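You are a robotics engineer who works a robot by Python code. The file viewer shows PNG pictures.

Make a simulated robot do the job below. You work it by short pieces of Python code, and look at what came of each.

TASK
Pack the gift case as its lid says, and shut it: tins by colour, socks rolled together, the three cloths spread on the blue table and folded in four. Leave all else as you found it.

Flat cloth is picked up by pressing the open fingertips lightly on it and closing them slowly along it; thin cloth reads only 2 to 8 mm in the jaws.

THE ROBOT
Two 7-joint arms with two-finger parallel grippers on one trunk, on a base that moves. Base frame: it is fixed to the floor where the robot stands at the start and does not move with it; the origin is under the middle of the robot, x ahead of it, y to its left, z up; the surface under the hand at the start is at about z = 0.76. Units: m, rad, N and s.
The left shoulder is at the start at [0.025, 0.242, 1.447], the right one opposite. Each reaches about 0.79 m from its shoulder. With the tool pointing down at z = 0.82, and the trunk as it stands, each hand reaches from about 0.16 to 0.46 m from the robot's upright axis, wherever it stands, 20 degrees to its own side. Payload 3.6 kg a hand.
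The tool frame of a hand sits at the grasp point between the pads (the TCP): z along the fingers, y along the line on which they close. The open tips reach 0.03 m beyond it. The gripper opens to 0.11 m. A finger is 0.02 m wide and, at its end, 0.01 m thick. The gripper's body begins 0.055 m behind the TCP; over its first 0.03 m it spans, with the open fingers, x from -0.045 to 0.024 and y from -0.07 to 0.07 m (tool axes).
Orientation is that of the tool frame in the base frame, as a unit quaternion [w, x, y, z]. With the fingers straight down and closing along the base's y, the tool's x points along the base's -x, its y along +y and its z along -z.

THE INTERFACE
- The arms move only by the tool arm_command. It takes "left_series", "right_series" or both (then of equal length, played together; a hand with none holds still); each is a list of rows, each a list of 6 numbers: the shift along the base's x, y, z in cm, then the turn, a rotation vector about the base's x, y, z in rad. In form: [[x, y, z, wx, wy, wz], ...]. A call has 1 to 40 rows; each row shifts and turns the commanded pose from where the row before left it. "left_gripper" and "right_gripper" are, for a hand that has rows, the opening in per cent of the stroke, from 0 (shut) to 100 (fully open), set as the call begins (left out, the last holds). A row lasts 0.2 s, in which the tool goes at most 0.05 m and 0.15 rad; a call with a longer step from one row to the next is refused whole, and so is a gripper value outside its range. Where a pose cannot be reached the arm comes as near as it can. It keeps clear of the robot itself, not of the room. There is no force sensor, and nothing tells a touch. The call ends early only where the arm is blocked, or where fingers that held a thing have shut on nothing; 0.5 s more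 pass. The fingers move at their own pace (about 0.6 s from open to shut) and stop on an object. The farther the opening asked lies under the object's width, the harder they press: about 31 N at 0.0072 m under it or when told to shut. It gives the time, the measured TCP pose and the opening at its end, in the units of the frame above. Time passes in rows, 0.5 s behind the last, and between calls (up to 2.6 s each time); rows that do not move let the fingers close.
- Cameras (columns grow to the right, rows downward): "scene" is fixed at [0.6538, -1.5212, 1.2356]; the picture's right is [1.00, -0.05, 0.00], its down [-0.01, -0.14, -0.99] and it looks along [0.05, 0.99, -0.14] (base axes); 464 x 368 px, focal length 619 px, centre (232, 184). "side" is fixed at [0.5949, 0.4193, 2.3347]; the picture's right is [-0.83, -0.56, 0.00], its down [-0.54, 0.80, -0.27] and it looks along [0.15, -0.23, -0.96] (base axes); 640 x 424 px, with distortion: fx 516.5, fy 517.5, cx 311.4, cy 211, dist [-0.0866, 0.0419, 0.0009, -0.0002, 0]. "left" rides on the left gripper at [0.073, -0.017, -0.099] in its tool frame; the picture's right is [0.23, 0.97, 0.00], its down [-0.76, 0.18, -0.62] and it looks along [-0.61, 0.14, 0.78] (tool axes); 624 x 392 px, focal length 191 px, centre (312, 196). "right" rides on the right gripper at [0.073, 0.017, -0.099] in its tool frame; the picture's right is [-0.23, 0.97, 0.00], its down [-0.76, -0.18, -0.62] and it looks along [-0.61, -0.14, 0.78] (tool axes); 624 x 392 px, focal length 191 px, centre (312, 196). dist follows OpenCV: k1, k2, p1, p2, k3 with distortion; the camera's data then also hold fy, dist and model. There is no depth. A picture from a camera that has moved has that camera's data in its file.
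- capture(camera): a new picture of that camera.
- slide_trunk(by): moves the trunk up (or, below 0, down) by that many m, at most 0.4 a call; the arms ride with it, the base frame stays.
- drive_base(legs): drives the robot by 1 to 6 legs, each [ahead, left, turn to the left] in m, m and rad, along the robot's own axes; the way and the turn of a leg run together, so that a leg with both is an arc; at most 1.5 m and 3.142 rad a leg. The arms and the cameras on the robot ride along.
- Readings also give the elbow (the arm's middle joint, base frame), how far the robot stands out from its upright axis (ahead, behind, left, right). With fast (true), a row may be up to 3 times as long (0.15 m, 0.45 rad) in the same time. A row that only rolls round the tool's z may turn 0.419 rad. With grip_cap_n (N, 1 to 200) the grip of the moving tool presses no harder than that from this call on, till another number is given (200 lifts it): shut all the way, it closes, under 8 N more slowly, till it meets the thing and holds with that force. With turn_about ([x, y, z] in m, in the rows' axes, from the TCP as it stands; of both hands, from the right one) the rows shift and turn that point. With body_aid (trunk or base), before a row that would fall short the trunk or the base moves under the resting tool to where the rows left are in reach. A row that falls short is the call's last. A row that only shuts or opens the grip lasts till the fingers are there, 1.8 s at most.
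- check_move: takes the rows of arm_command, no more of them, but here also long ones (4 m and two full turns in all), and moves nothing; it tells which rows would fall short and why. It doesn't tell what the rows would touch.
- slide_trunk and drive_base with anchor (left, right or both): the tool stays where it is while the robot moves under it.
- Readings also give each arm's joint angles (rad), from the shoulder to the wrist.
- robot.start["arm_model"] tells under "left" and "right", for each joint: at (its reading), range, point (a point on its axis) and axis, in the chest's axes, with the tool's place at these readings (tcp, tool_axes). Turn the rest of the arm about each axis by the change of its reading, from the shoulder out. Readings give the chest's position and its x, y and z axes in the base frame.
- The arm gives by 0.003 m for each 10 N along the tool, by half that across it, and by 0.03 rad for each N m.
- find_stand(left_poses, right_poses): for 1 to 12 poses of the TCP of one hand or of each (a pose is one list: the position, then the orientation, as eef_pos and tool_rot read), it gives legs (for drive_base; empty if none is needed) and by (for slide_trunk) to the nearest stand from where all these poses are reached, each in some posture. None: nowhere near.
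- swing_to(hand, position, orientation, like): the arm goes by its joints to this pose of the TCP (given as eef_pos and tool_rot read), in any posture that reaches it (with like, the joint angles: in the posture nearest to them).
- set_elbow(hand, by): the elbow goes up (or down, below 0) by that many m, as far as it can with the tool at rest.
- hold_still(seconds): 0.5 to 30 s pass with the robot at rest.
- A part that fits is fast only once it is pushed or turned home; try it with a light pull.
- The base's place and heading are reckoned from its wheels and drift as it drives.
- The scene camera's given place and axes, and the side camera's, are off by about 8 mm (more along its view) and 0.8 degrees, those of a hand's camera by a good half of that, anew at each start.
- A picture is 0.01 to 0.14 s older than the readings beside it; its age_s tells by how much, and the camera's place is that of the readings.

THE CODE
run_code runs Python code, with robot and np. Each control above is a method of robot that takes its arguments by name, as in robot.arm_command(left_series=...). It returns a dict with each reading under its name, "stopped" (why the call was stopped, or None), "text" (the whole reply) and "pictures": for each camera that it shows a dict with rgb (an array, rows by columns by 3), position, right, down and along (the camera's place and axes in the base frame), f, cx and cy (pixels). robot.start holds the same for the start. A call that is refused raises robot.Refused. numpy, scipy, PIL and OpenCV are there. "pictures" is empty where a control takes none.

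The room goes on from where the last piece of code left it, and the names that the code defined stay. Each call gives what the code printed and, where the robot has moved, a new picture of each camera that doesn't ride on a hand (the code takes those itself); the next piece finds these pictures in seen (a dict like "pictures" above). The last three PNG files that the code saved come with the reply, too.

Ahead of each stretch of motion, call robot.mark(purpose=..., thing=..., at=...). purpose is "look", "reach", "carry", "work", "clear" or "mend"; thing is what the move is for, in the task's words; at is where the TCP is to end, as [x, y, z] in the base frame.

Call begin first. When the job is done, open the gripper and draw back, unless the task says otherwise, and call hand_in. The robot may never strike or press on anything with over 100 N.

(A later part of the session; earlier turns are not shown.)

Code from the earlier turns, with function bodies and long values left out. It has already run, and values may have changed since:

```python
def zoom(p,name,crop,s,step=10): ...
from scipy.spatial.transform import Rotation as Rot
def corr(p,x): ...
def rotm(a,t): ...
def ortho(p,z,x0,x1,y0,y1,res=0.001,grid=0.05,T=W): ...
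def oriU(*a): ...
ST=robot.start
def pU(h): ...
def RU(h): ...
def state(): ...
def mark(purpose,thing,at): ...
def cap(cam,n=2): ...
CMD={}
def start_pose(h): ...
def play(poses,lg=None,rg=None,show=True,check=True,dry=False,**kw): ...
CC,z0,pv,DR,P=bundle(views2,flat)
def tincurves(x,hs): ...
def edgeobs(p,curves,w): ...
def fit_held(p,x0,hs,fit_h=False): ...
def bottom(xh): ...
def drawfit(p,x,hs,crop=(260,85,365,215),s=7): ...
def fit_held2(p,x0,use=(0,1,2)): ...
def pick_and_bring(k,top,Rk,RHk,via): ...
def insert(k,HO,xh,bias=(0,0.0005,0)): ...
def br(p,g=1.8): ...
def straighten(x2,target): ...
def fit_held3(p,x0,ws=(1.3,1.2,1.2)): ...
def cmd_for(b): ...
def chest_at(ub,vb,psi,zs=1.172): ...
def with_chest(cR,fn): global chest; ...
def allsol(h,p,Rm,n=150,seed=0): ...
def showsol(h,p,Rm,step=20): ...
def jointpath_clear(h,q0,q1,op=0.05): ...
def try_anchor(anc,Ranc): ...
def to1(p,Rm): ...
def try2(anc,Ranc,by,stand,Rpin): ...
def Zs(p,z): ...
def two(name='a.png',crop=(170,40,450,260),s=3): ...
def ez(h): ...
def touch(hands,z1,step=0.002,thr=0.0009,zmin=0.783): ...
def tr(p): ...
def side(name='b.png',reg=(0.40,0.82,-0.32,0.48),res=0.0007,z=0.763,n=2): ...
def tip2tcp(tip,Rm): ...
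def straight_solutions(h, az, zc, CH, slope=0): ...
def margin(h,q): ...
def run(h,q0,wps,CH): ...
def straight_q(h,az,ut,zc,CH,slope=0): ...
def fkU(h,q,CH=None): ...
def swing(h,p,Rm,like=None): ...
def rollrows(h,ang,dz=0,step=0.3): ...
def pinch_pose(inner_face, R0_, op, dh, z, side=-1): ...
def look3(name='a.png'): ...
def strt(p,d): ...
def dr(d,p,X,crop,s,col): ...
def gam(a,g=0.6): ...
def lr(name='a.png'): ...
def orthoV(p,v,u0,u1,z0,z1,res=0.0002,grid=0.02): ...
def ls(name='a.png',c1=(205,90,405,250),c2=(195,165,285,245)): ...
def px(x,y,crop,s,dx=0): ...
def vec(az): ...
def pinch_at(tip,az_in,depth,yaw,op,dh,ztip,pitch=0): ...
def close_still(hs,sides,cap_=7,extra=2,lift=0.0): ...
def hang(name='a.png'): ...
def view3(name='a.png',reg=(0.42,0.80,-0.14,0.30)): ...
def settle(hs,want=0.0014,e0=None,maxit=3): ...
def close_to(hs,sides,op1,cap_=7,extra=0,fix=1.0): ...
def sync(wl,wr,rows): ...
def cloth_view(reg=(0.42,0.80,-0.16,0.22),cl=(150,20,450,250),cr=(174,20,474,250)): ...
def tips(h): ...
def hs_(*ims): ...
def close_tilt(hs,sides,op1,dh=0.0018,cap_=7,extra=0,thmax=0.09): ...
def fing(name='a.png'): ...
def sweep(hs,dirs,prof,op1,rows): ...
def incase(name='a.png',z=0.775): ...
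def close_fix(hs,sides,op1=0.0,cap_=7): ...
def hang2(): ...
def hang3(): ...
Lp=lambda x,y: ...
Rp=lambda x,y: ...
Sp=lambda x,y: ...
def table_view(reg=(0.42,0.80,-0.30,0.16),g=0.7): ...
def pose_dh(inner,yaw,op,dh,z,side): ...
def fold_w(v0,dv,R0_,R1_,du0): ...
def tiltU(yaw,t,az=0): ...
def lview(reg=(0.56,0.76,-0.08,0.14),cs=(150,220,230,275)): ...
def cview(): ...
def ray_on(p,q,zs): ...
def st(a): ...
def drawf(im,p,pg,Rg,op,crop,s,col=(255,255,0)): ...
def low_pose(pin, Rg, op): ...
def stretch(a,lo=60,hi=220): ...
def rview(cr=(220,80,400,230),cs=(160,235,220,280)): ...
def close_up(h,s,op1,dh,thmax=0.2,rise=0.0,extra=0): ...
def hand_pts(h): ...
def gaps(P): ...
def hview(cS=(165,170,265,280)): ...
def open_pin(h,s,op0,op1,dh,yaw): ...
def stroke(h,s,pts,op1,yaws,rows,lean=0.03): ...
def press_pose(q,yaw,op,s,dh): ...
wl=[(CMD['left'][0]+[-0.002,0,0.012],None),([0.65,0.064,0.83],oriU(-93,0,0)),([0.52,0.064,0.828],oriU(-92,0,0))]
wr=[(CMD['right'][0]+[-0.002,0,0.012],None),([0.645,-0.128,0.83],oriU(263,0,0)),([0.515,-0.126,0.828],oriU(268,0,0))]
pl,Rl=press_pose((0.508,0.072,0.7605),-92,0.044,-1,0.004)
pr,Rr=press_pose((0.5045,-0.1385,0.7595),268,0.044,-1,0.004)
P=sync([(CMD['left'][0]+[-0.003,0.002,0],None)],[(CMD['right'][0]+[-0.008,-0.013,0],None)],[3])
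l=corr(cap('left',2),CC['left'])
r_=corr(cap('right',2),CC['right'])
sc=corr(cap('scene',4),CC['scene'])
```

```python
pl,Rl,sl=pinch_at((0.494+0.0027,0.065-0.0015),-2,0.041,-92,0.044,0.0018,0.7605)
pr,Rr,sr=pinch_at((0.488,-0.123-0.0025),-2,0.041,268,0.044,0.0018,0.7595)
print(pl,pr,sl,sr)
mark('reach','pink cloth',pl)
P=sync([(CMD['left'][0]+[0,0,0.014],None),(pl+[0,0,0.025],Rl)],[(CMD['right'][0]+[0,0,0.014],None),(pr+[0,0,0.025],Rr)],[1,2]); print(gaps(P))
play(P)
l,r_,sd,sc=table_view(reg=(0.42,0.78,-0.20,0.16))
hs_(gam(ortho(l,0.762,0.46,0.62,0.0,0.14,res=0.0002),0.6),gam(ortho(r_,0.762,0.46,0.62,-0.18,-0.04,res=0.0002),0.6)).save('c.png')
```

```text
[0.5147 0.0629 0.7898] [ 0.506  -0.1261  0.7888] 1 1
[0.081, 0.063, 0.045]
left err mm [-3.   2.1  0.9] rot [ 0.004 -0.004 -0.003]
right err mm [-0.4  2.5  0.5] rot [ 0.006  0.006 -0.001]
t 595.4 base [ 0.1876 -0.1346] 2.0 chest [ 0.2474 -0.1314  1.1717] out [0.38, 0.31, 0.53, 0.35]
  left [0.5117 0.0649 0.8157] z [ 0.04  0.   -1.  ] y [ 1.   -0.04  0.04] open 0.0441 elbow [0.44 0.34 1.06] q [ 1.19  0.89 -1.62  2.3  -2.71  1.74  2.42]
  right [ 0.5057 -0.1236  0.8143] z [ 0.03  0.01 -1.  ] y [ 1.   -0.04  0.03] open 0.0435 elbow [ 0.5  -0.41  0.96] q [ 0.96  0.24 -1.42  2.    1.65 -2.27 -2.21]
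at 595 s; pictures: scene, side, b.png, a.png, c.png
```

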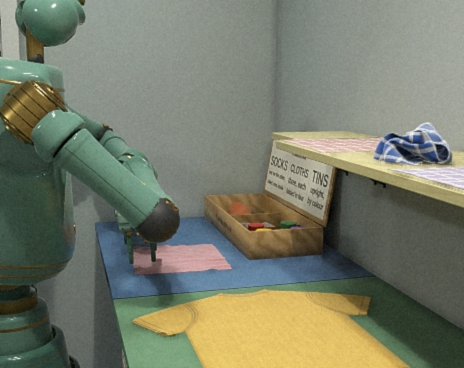

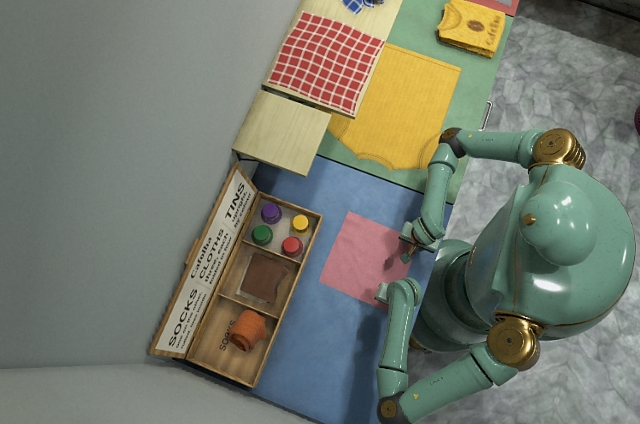

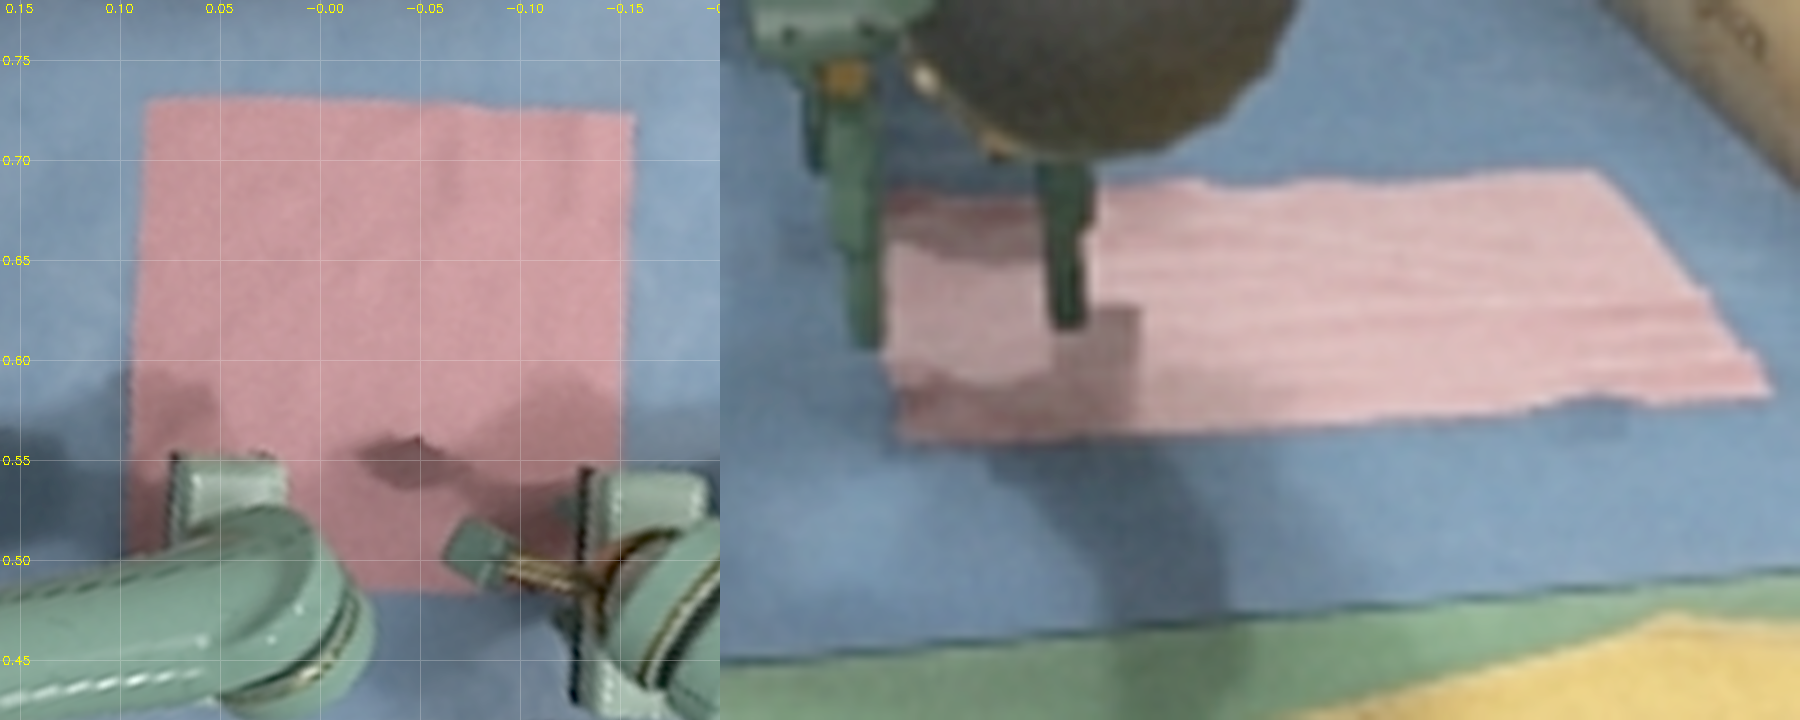

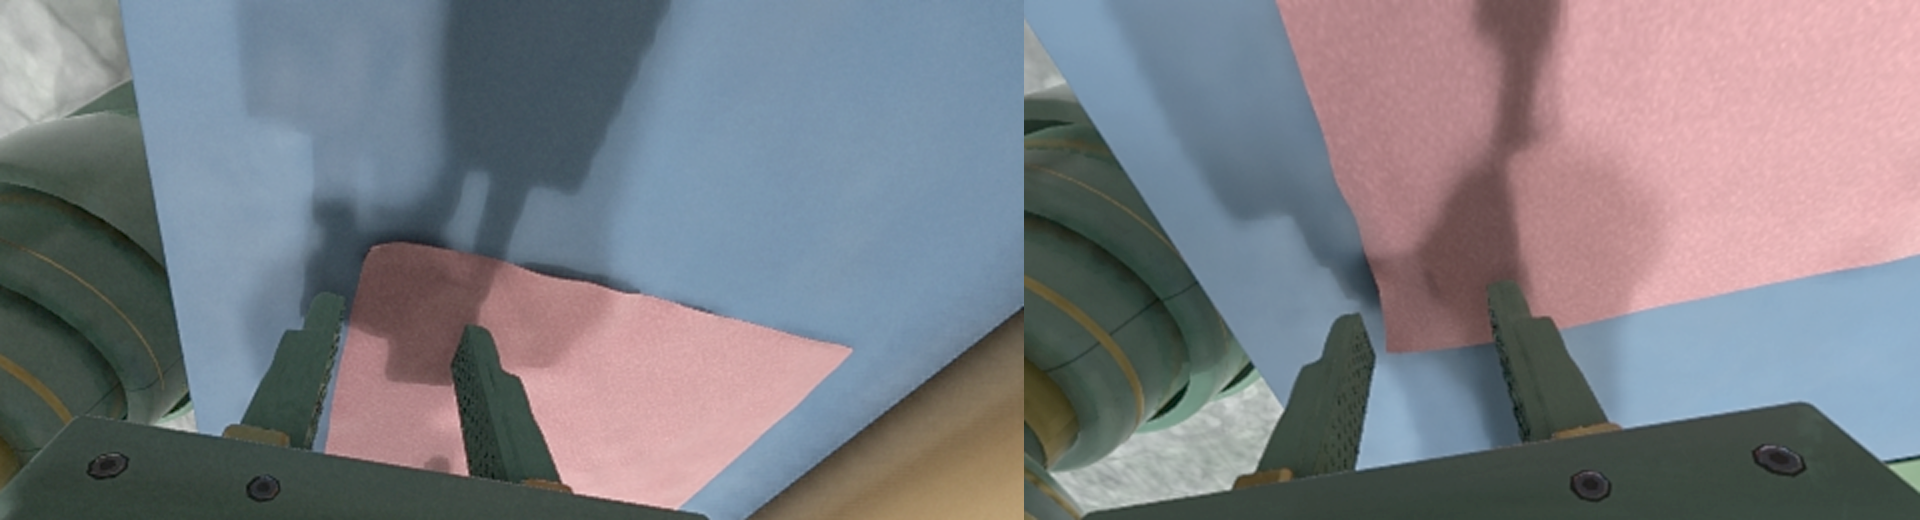

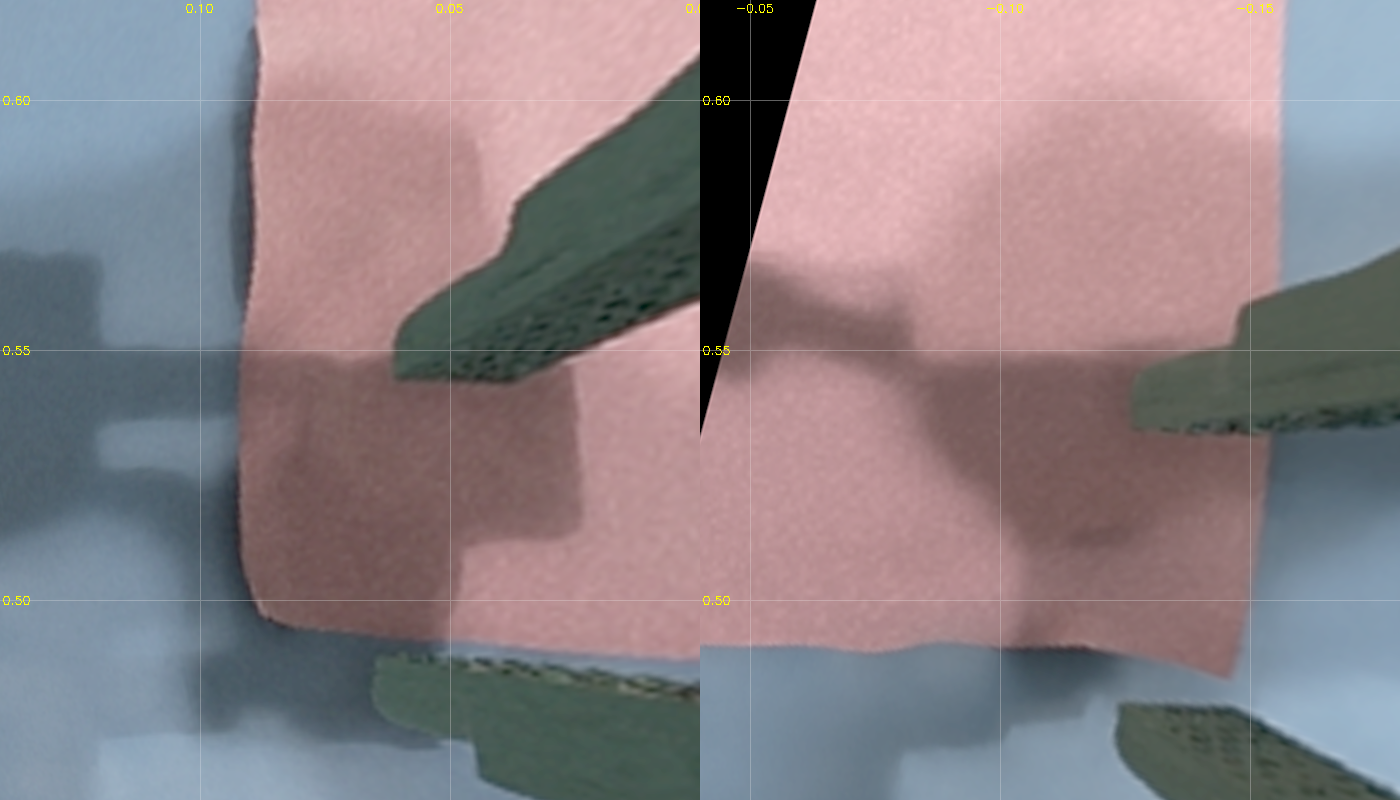

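```python
pl=pl+[-0.0012,0,0]; pr=pr+[-0.0005,0,0]
mark('reach','pink cloth',pl)
P=sync([(pl+[0,0,0.007],Rl),(pl,Rl)],[(pr+[0,0,0.007],Rr),(pr,Rr)],[2,2])
play(P,check=False)
settle(['left','right'],want=0.0025,e0={'left':0.0008,'right':0.0})
l=corr(cap('left',2),CC['left']); r_=corr(cap('right',2),CC['right'])
hs_(gam(zoom(l,None,(200,60,400,210),4),0.6),gam(zoom(r_,None,(200,60,400,210),4),0.6)).save('a.png')
```

```text
left err mm [-2.3  1.8  3. ] rot [ 0.001 -0.001 -0.003]
right err mm [-0.1  2.4  1.2] rot [ 0.006  0.006 -0.001]
t 596.4 base [ 0.1876 -0.1346] 2.0 chest [ 0.2467 -0.1315  1.1716] out [0.38, 0.31, 0.52, 0.35]
  left [0.5113 0.0646 0.7928] z [ 0.03  0.   -1.  ] y [ 1.   -0.04  0.03] open 0.0441 elbow [0.43 0.34 1.04] q [ 1.14  0.88 -1.64  2.25 -2.74  1.7   2.42]
  right [ 0.5054 -0.1238  0.79  ] z [ 0.03  0.01 -1.  ] y [ 1.   -0.04  0.03] open 0.0432 elbow [ 0.49 -0.41  0.94] q [ 0.9   0.24 -1.42  1.96  1.54 -2.21 -2.3 ]
give mm {'left': np.float64(2.2), 'right': np.float64(1.2)}
give mm {'left': np.float64(2.1), 'right': np.float64(2.5)}
at 597 s; pictures: scene, side, a.png
```

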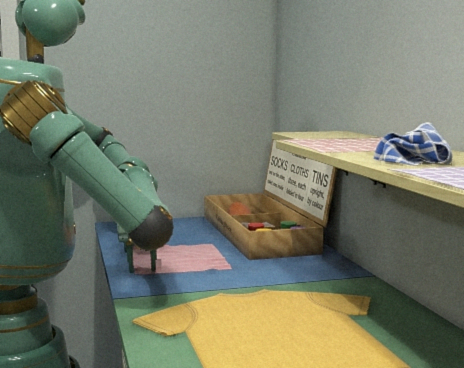

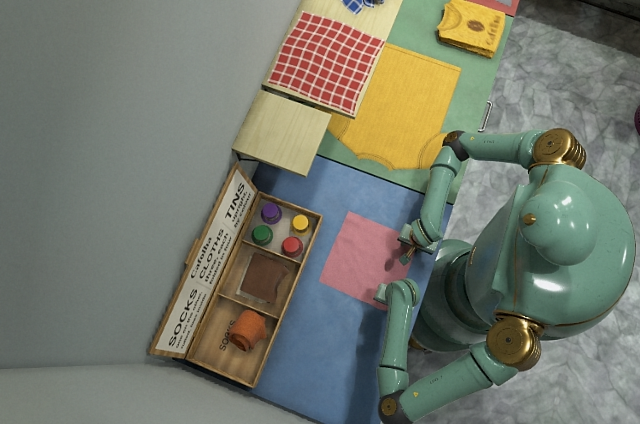

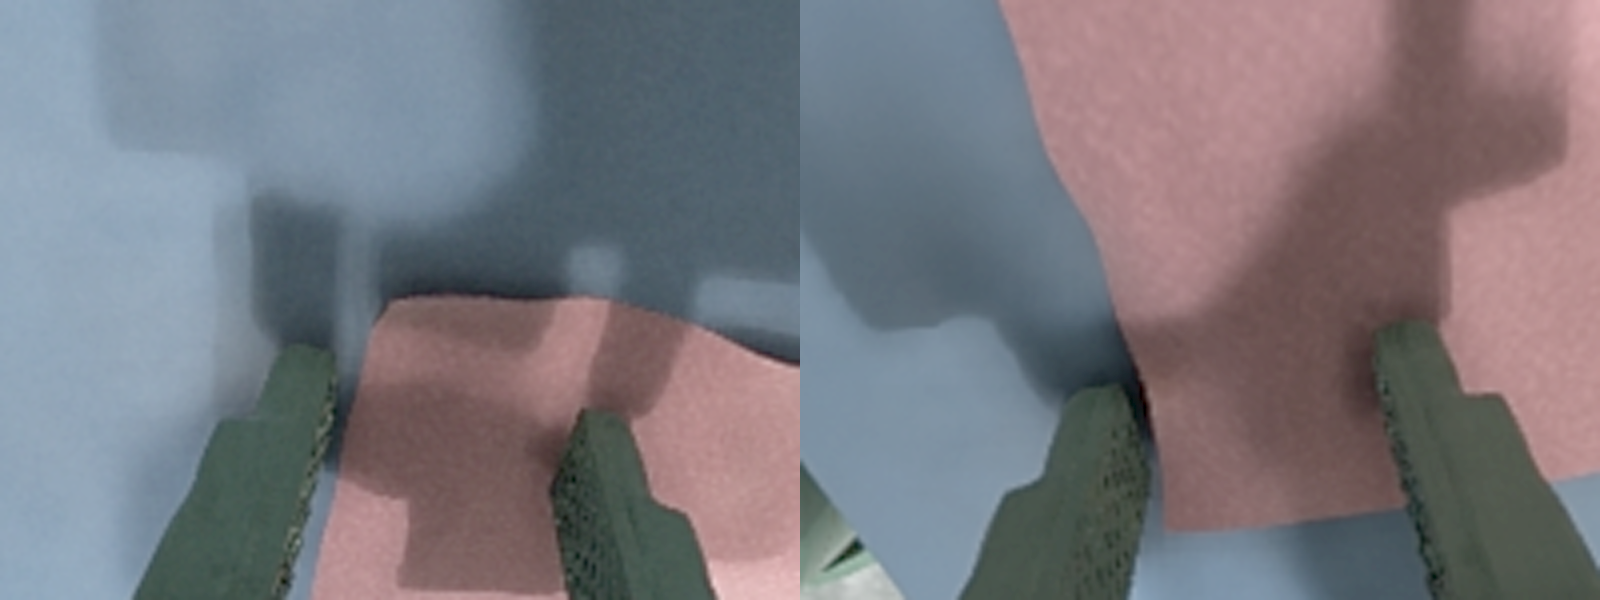

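```python
mark('reach','pink cloth',pl+[0.02,0,0])
close_tilt(['left','right'],{'left':1,'right':1},0.026,0.0018)
l=corr(cap('left',2),CC['left']); r_=corr(cap('right',2),CC['right'])
hs_(gam(zoom(l,None,(200,60,400,210),4),0.6),gam(zoom(r_,None,(200,60,400,210),4),0.6)).save('a.png')
```

```text
!! stopped in row 7 (left hand): the held thing left the tool; the commanded pose is now the measured one ['stopped in row 7 (left hand): the held thing left the tool; the commanded pose is now the measured one']
t 599.3 base [ 0.1878 -0.1347] 2.0 chest [ 0.2477 -0.1316  1.1709] out [0.39, 0.31, 0.52, 0.35]
  left [0.5178 0.0639 0.7925] z [ 0.04 -0.   -1.  ] y [ 1.   -0.04  0.04] open 0.0246 elbow [0.44 0.34 1.05] q [ 1.17  0.87 -1.66  2.23 -2.72  1.68  2.42]
  right [ 0.5128 -0.1234  0.7903] z [ 0.04 -0.   -1.  ] y [ 1.   -0.03  0.04] open 0.0243 elbow [ 0.49 -0.41  0.94] q [ 0.91  0.24 -1.42  1.94  1.54 -2.21 -2.31]
Traceback (most recent call last):
  File "code275", line 2, in <module>
    close_tilt(['left','right'],{'left':1,'right':1},0.026,0.0018)
    ~~~~~~~~~~^^^^^^^^^^^^^^^^^^^^^^^^^^^^^^^^^^^^^^^^^^^^^^^^^^^^
  File "code143", line 13, in close_tilt
    return play(P,op1 if 'left' in hs else None,op1 if 'right' in hs else None,check=False,grip_cap_n=cap_)
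  File "code14", line 35, in play
    state(); raise RuntimeError('stopped')
             ^^^^^^^^^^^^^^^^^^^^^^^^^^^^^
RuntimeError: stopped
at 600 s; pictures: scene, side
```

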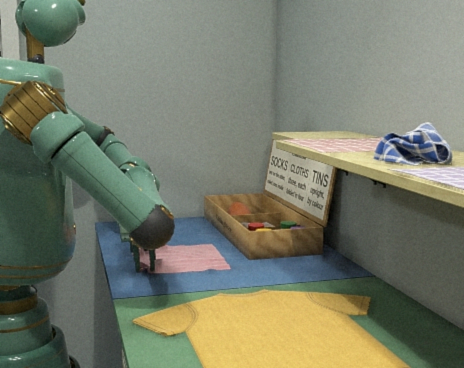

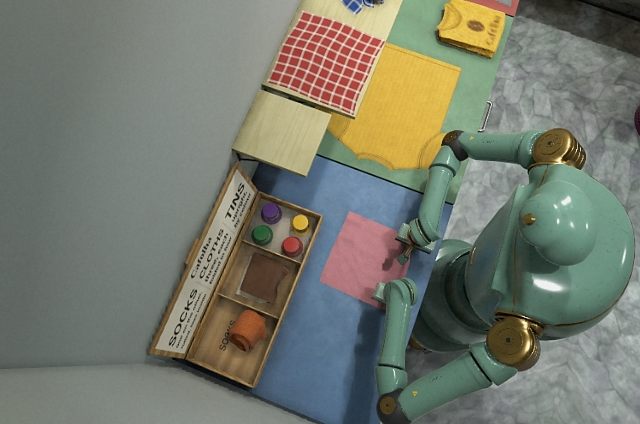

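```python
l=corr(cap('left',2),CC['left']); r_=corr(cap('right',2),CC['right'])
hs_(gam(zoom(l,None,(200,60,400,210),4),0.6),gam(zoom(r_,None,(200,60,400,210),4),0.6)).save('a.png')
sc=corr(cap('scene',4),CC['scene']); hs_(gam(zoom(sc,None,(120,230,240,285),14),0.6)).save('b.png')
print(CMD); state()
```

```text
{'right': None, 'left': None}
t 599.3 base [ 0.1878 -0.1347] 2.0 chest [ 0.2477 -0.1316  1.1709] out [0.39, 0.31, 0.52, 0.35]
  left [0.5178 0.0639 0.7925] z [ 0.04 -0.   -1.  ] y [ 1.   -0.04  0.04] open 0.0246 elbow [0.44 0.34 1.05] q [ 1.17  0.87 -1.66  2.23 -2.72  1.68  2.42]
  right [ 0.5128 -0.1234  0.7903] z [ 0.04 -0.   -1.  ] y [ 1.   -0.03  0.04] open 0.0243 elbow [ 0.49 -0.41  0.94] q [ 0.91  0.24 -1.42  1.94  1.54 -2.21 -2.31]
at 600 s; pictures: a.png, b.png
```

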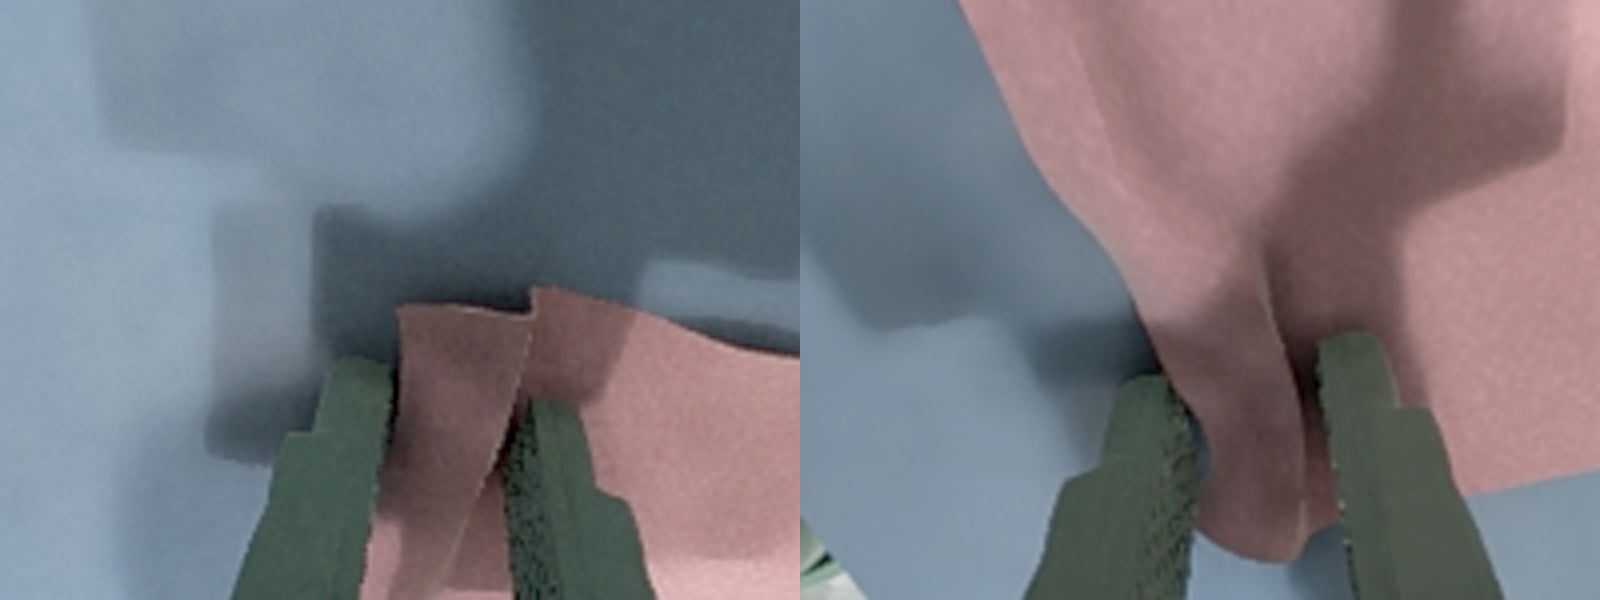

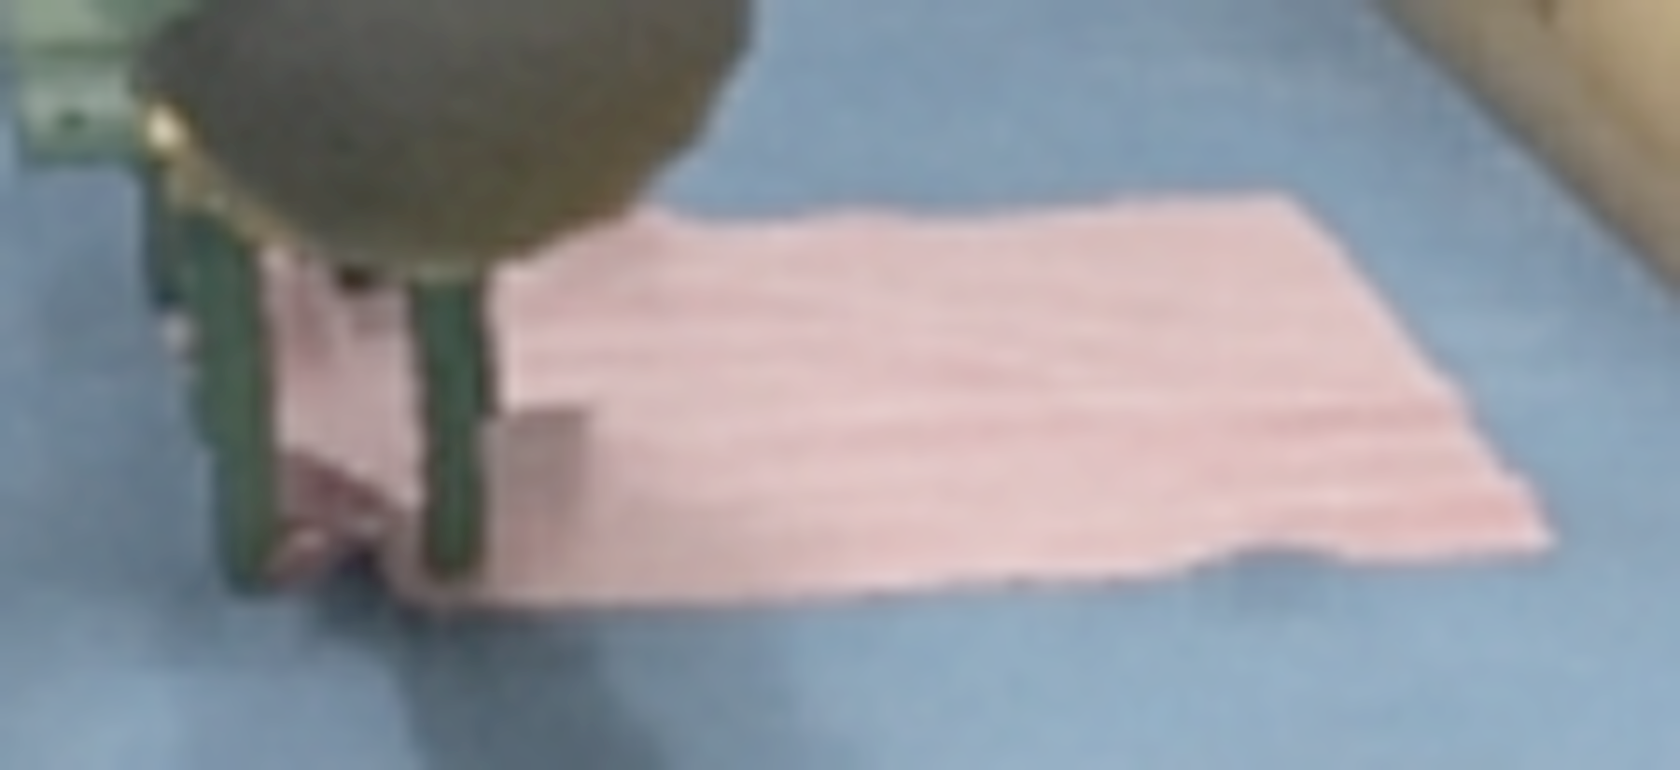

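```python
for h in ('left','right'): CMD[h]=(pU(h),RU(h))
def close_press(hs,sides,op1,dh,down,thmax=0.09):
    op0={h:ST[h+'_opening'] for h in hs}; n=int(np.ceil((max(op0.values())-op1)/0.00264)); P={}
    for h in hs:
        p,Rm=start_pose(h); s=sides[h]; I=p+Rm@np.array([0,s*op0[h]/2,0.03])-[0,0,down]; th0=np.arcsin(s*Rm[2,1]); P[h]=[]
        for i in range(1,n+1):
            op=max(op0[h]-0.00264*i,op1,0.005); th=max(th0,min(thmax,dh/(op+0.012)))
            R1=Rm@rotm([1,0,0],-s*(th-th0)); P[h].append((I-R1@np.array([0,s*op/2,0.03]),R1))
    return play(P,op1 if 'left' in hs else None,op1 if 'right' in hs else None,check=False,grip_cap_n=7)
close_press(['left','right'],{'left':1,'right':1},0.0,0.0018,0.002)
l=corr(cap('left',2),CC['left']); r_=corr(cap('right',2),CC['right'])
hs_(gam(zoom(l,None,(200,60,400,210),4),0.6),gam(zoom(r_,None,(200,60,400,210),4),0.6)).save('a.png')
sd=corr(cap('side',3),CC['side']); hs_(gam(ortho(sd,0.762,0.42,0.78,-0.2,0.16,res=0.0004),0.7)).save('b.png')
```

```text
left err mm [-4.6 -0.   2.1] rot [-0.003  0.009 -0.004]
right err mm [-3.2 -0.1  1.8] rot [0.004 0.008 0.002]
t 601.6 base [ 0.1876 -0.1346] 2.0 chest [ 0.2457 -0.1317  1.1711] out [0.39, 0.31, 0.52, 0.35]
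  left [0.5214 0.0635 0.7927] z [ 0.08 -0.01 -1.  ] y [ 1.   -0.04  0.08] open 0.0105 elbow [0.44 0.34 1.05] q [ 1.16  0.87 -1.66  2.24 -2.77  1.66  2.44]
  right [ 0.5176 -0.1238  0.7902] z [ 0.08  0.   -1.  ] y [ 1.   -0.03  0.08] open 0.0033 elbow [ 0.49 -0.41  0.94] q [ 0.91  0.24 -1.42  1.95  1.49 -2.2  -2.32]
at 602 s; pictures: scene, side, a.png, b.png
```

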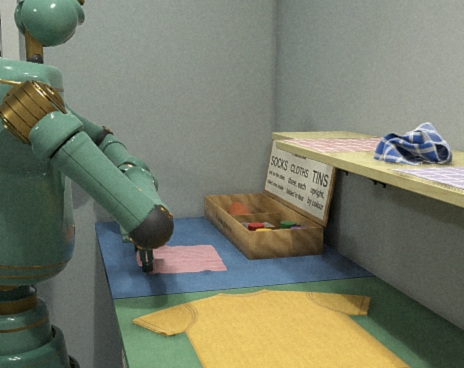

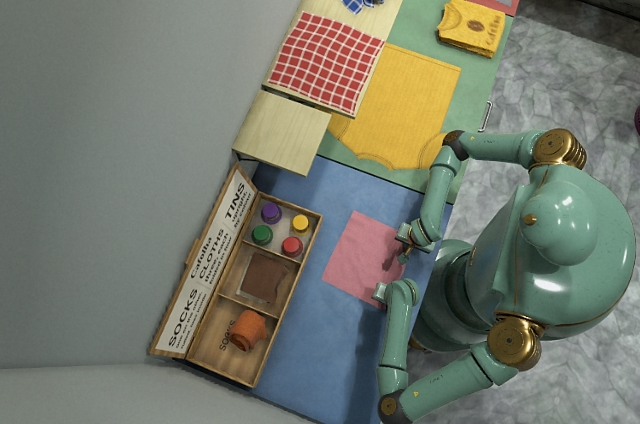

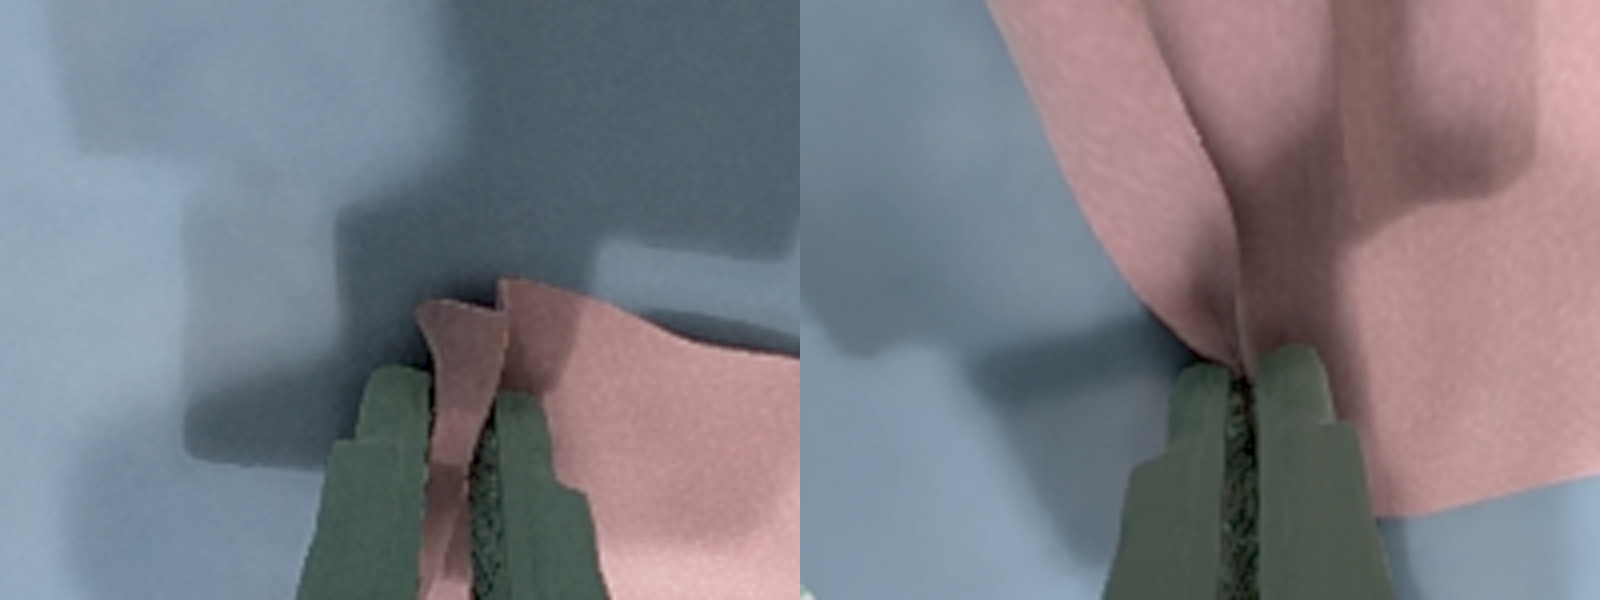

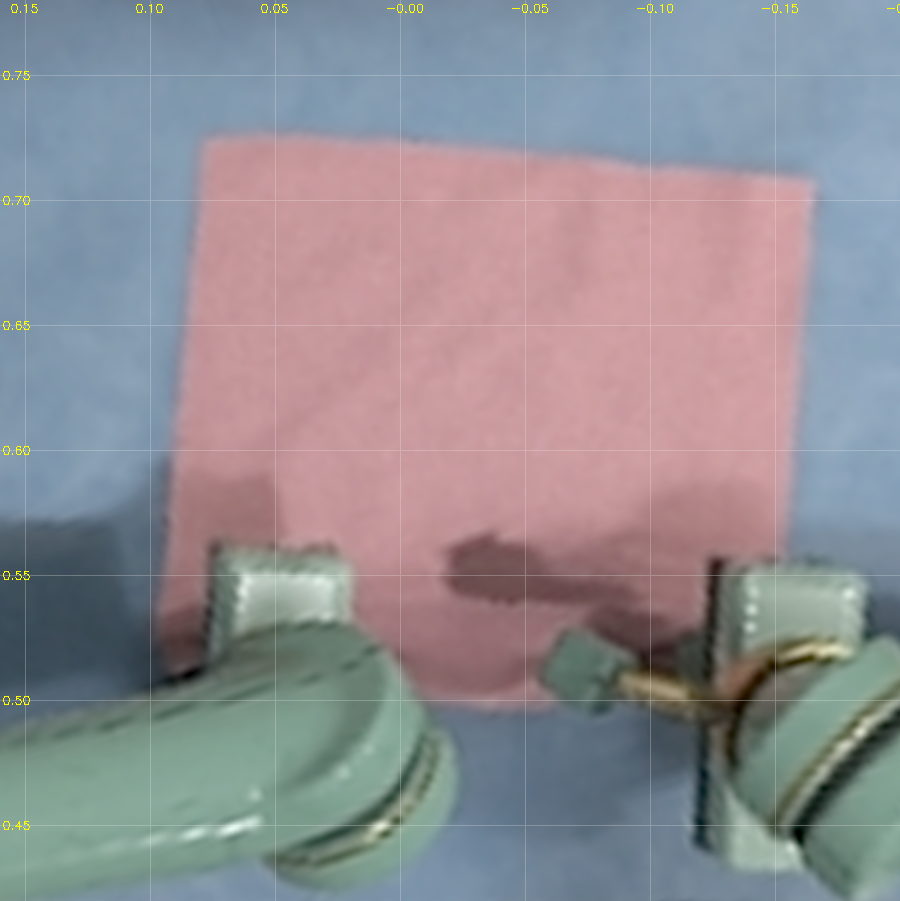

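```python
ss=[0.02,0.13,0.33,0.57,0.82,1.0]; zz=[.010,.034,.062,.068,.043,.015]
def arcw(h,end,R1):
    p0,R0=start_pose(h); w=[]
    for k,(s,dz) in enumerate(zip(ss,zz)):
        Rk=R1 if k>1 else Rot.from_rotvec(Rot.from_matrix(R1@R0.T).as_rotvec()*(k+1)/3).as_matrix()@R0
        w.append((np.r_[p0[:2]+s*(np.array(end)-p0[:2]),0.79+dz],Rk))
    return w
wl=arcw('left',(0.699,0.0475),oriU(-94,0,0)); wr=arcw('right',(0.683,-0.140),oriU(264,0,0))
P=sync(wl,wr,[2,2,3,3,3,3]); print(gaps(P))
mark('work','pink cloth',[0.699,0.0475,0.805])
play(P,lg=0,rg=0,grip_cap_n=10)
l,r_,sd,sc=table_view(reg=(0.48,0.80,-0.21,0.13))
hs_(gam(ortho(l,0.762,0.62,0.78,-0.02,0.12,res=0.0002),0.6),gam(ortho(r_,0.762,0.62,0.78,-0.20,-0.06,res=0.0002),0.6)).save('c.png')
```

```text
[0.043, 0.043, 0.043, 0.043, 0.043, 0.043, 0.043, 0.043, 0.043, 0.043, 0.043, 0.043, 0.043, 0.044, 0.044, 0.044]
left err mm [-0.5  0.2 -0.6] rot [ 0.     0.003 -0.001]
right err mm [-0.8  0.  -0.9] rot [ 0.004 -0.002  0.003]
t 605.3 base [ 0.1876 -0.1346] 2.0 chest [ 0.2478 -0.1314  1.1704] out [0.57, 0.31, 0.45, 0.34]
  left [0.6985 0.0477 0.8044] z [-0.  0. -1.] y [ 1.   -0.07 -0.  ] open 0.0084 elbow [0.51 0.26 1.06] q [ 1.33  0.56 -1.52  1.51 -2.41  1.66  1.95]
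  right [ 0.6822 -0.14    0.8041] z [ 0.  0. -1.] y [ 0.99 -0.1   0.  ] open 0.0027 elbow [ 0.53 -0.39  0.98] q [ 1.05  0.15 -1.15  1.39  1.55 -2.08 -2.83]
at 605 s; pictures: scene, side, b.png, a.png, c.png
```

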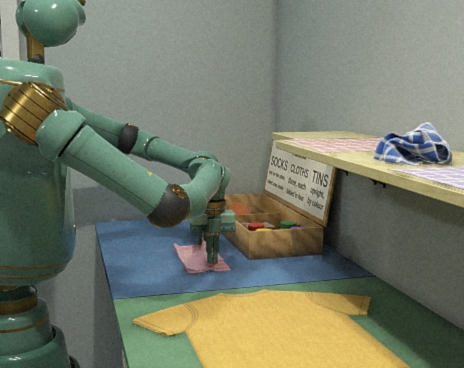

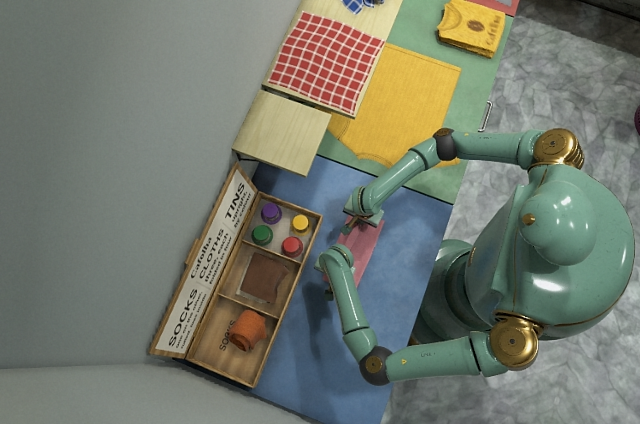

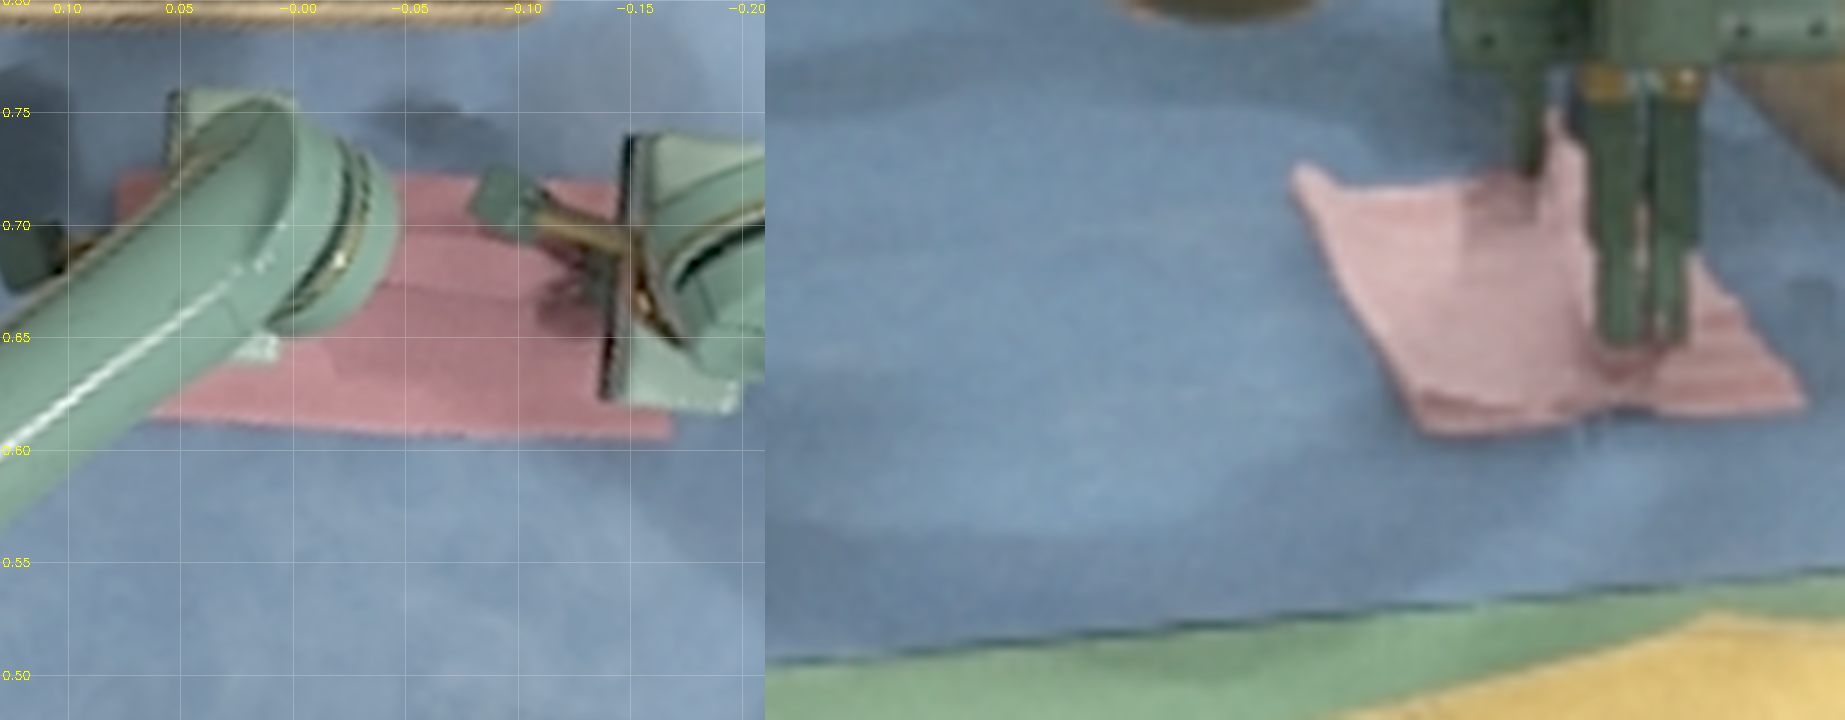

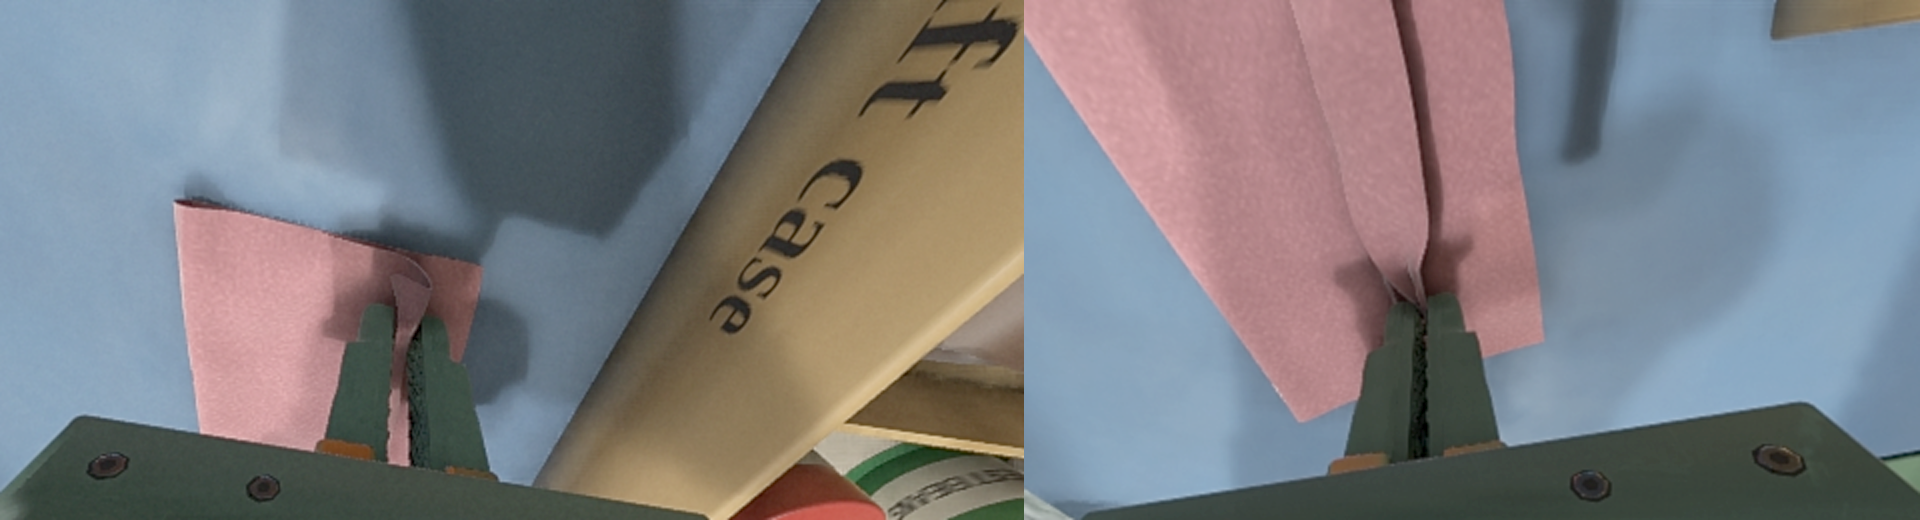

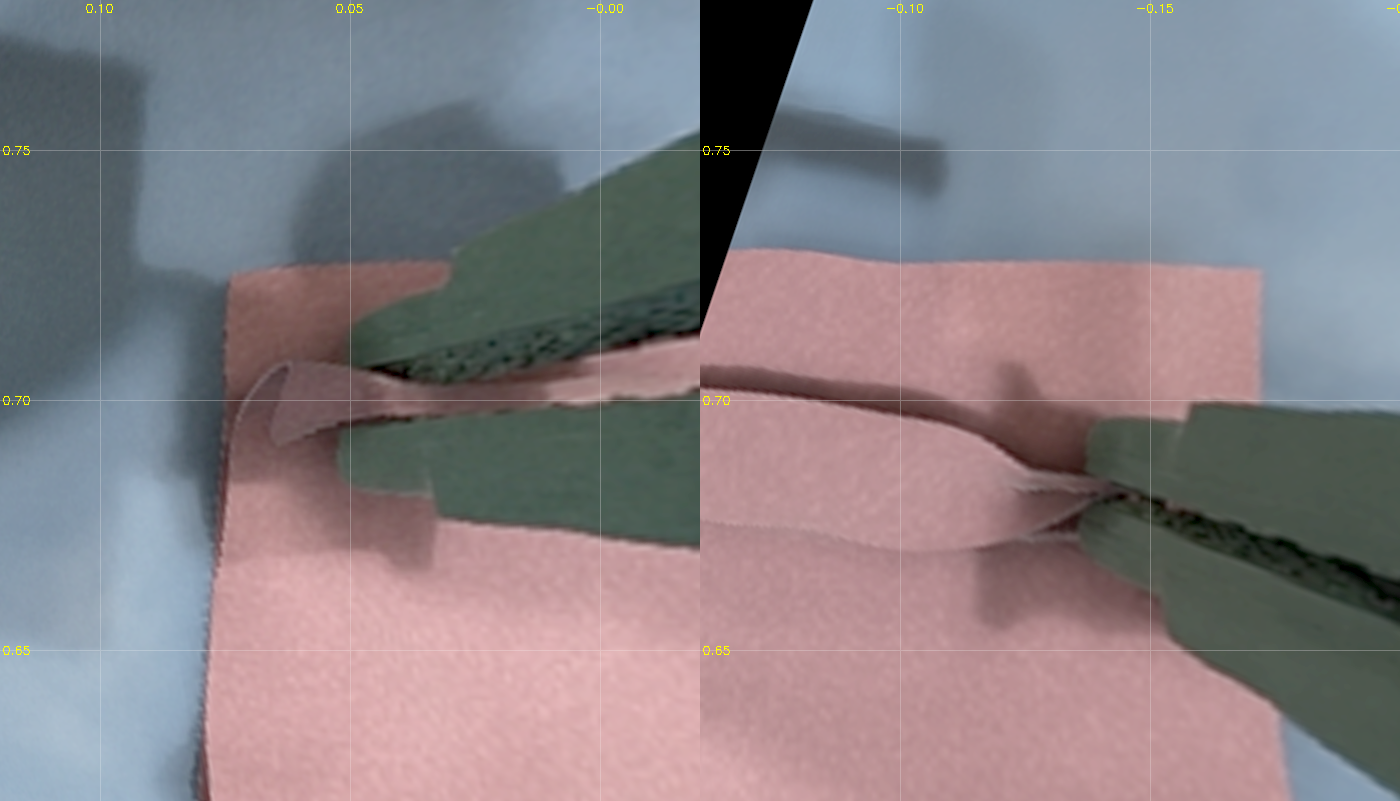

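```python
mark('work','pink cloth',[0.69,0.048,0.797])
P=sync([(CMD['left'][0]+[-0.009,0.001,-0.007],None)],[(CMD['right'][0]+[0.002,-0.001,-0.007],None)],[2])
play(P,check=False,show=False)
mark('clear','pink cloth',[0.712,0.048,0.797])
P=sync([(CMD['left'][0]+[0.022,-0.001,0],None)],[(CMD['right'][0]+[0.022,-0.001,0],oriU(261,0,0))],[2])
play(P,lg=0.055,rg=0.055)
l,r_,sd,sc=table_view(reg=(0.48,0.80,-0.21,0.13))
hs_(gam(ortho(l,0.762,0.60,0.76,-0.02,0.12,res=0.0002),0.6),gam(ortho(r_,0.762,0.60,0.76,-0.20,-0.06,res=0.0002),0.6)).save('c.png')
```

```text
left err mm [-0.8  0.5 -0.3] rot [ 0.     0.003 -0.001]
right err mm [-0.7 -0.  -0.8] rot [0.001 0.003 0.003]
t 607.4 base [ 0.1876 -0.1346] 2.0 chest [ 0.2477 -0.1313  1.1704] out [0.59, 0.31, 0.44, 0.33]
  left [0.7112 0.048  0.7977] z [-0.  0. -1.] y [ 1.   -0.07 -0.  ] open 0.0549 elbow [0.52 0.25 1.05] q [ 1.32  0.52 -1.52  1.43 -2.4   1.64  1.91]
  right [ 0.7063 -0.142   0.7972] z [-0.  0. -1.] y [ 0.99 -0.15 -0.  ] open 0.0555 elbow [ 0.53 -0.37  0.99] q [ 1.07  0.11 -1.12  1.25  1.51 -2.02 -2.89]
at 607 s; pictures: scene, side, b.png, a.png, c.png
```

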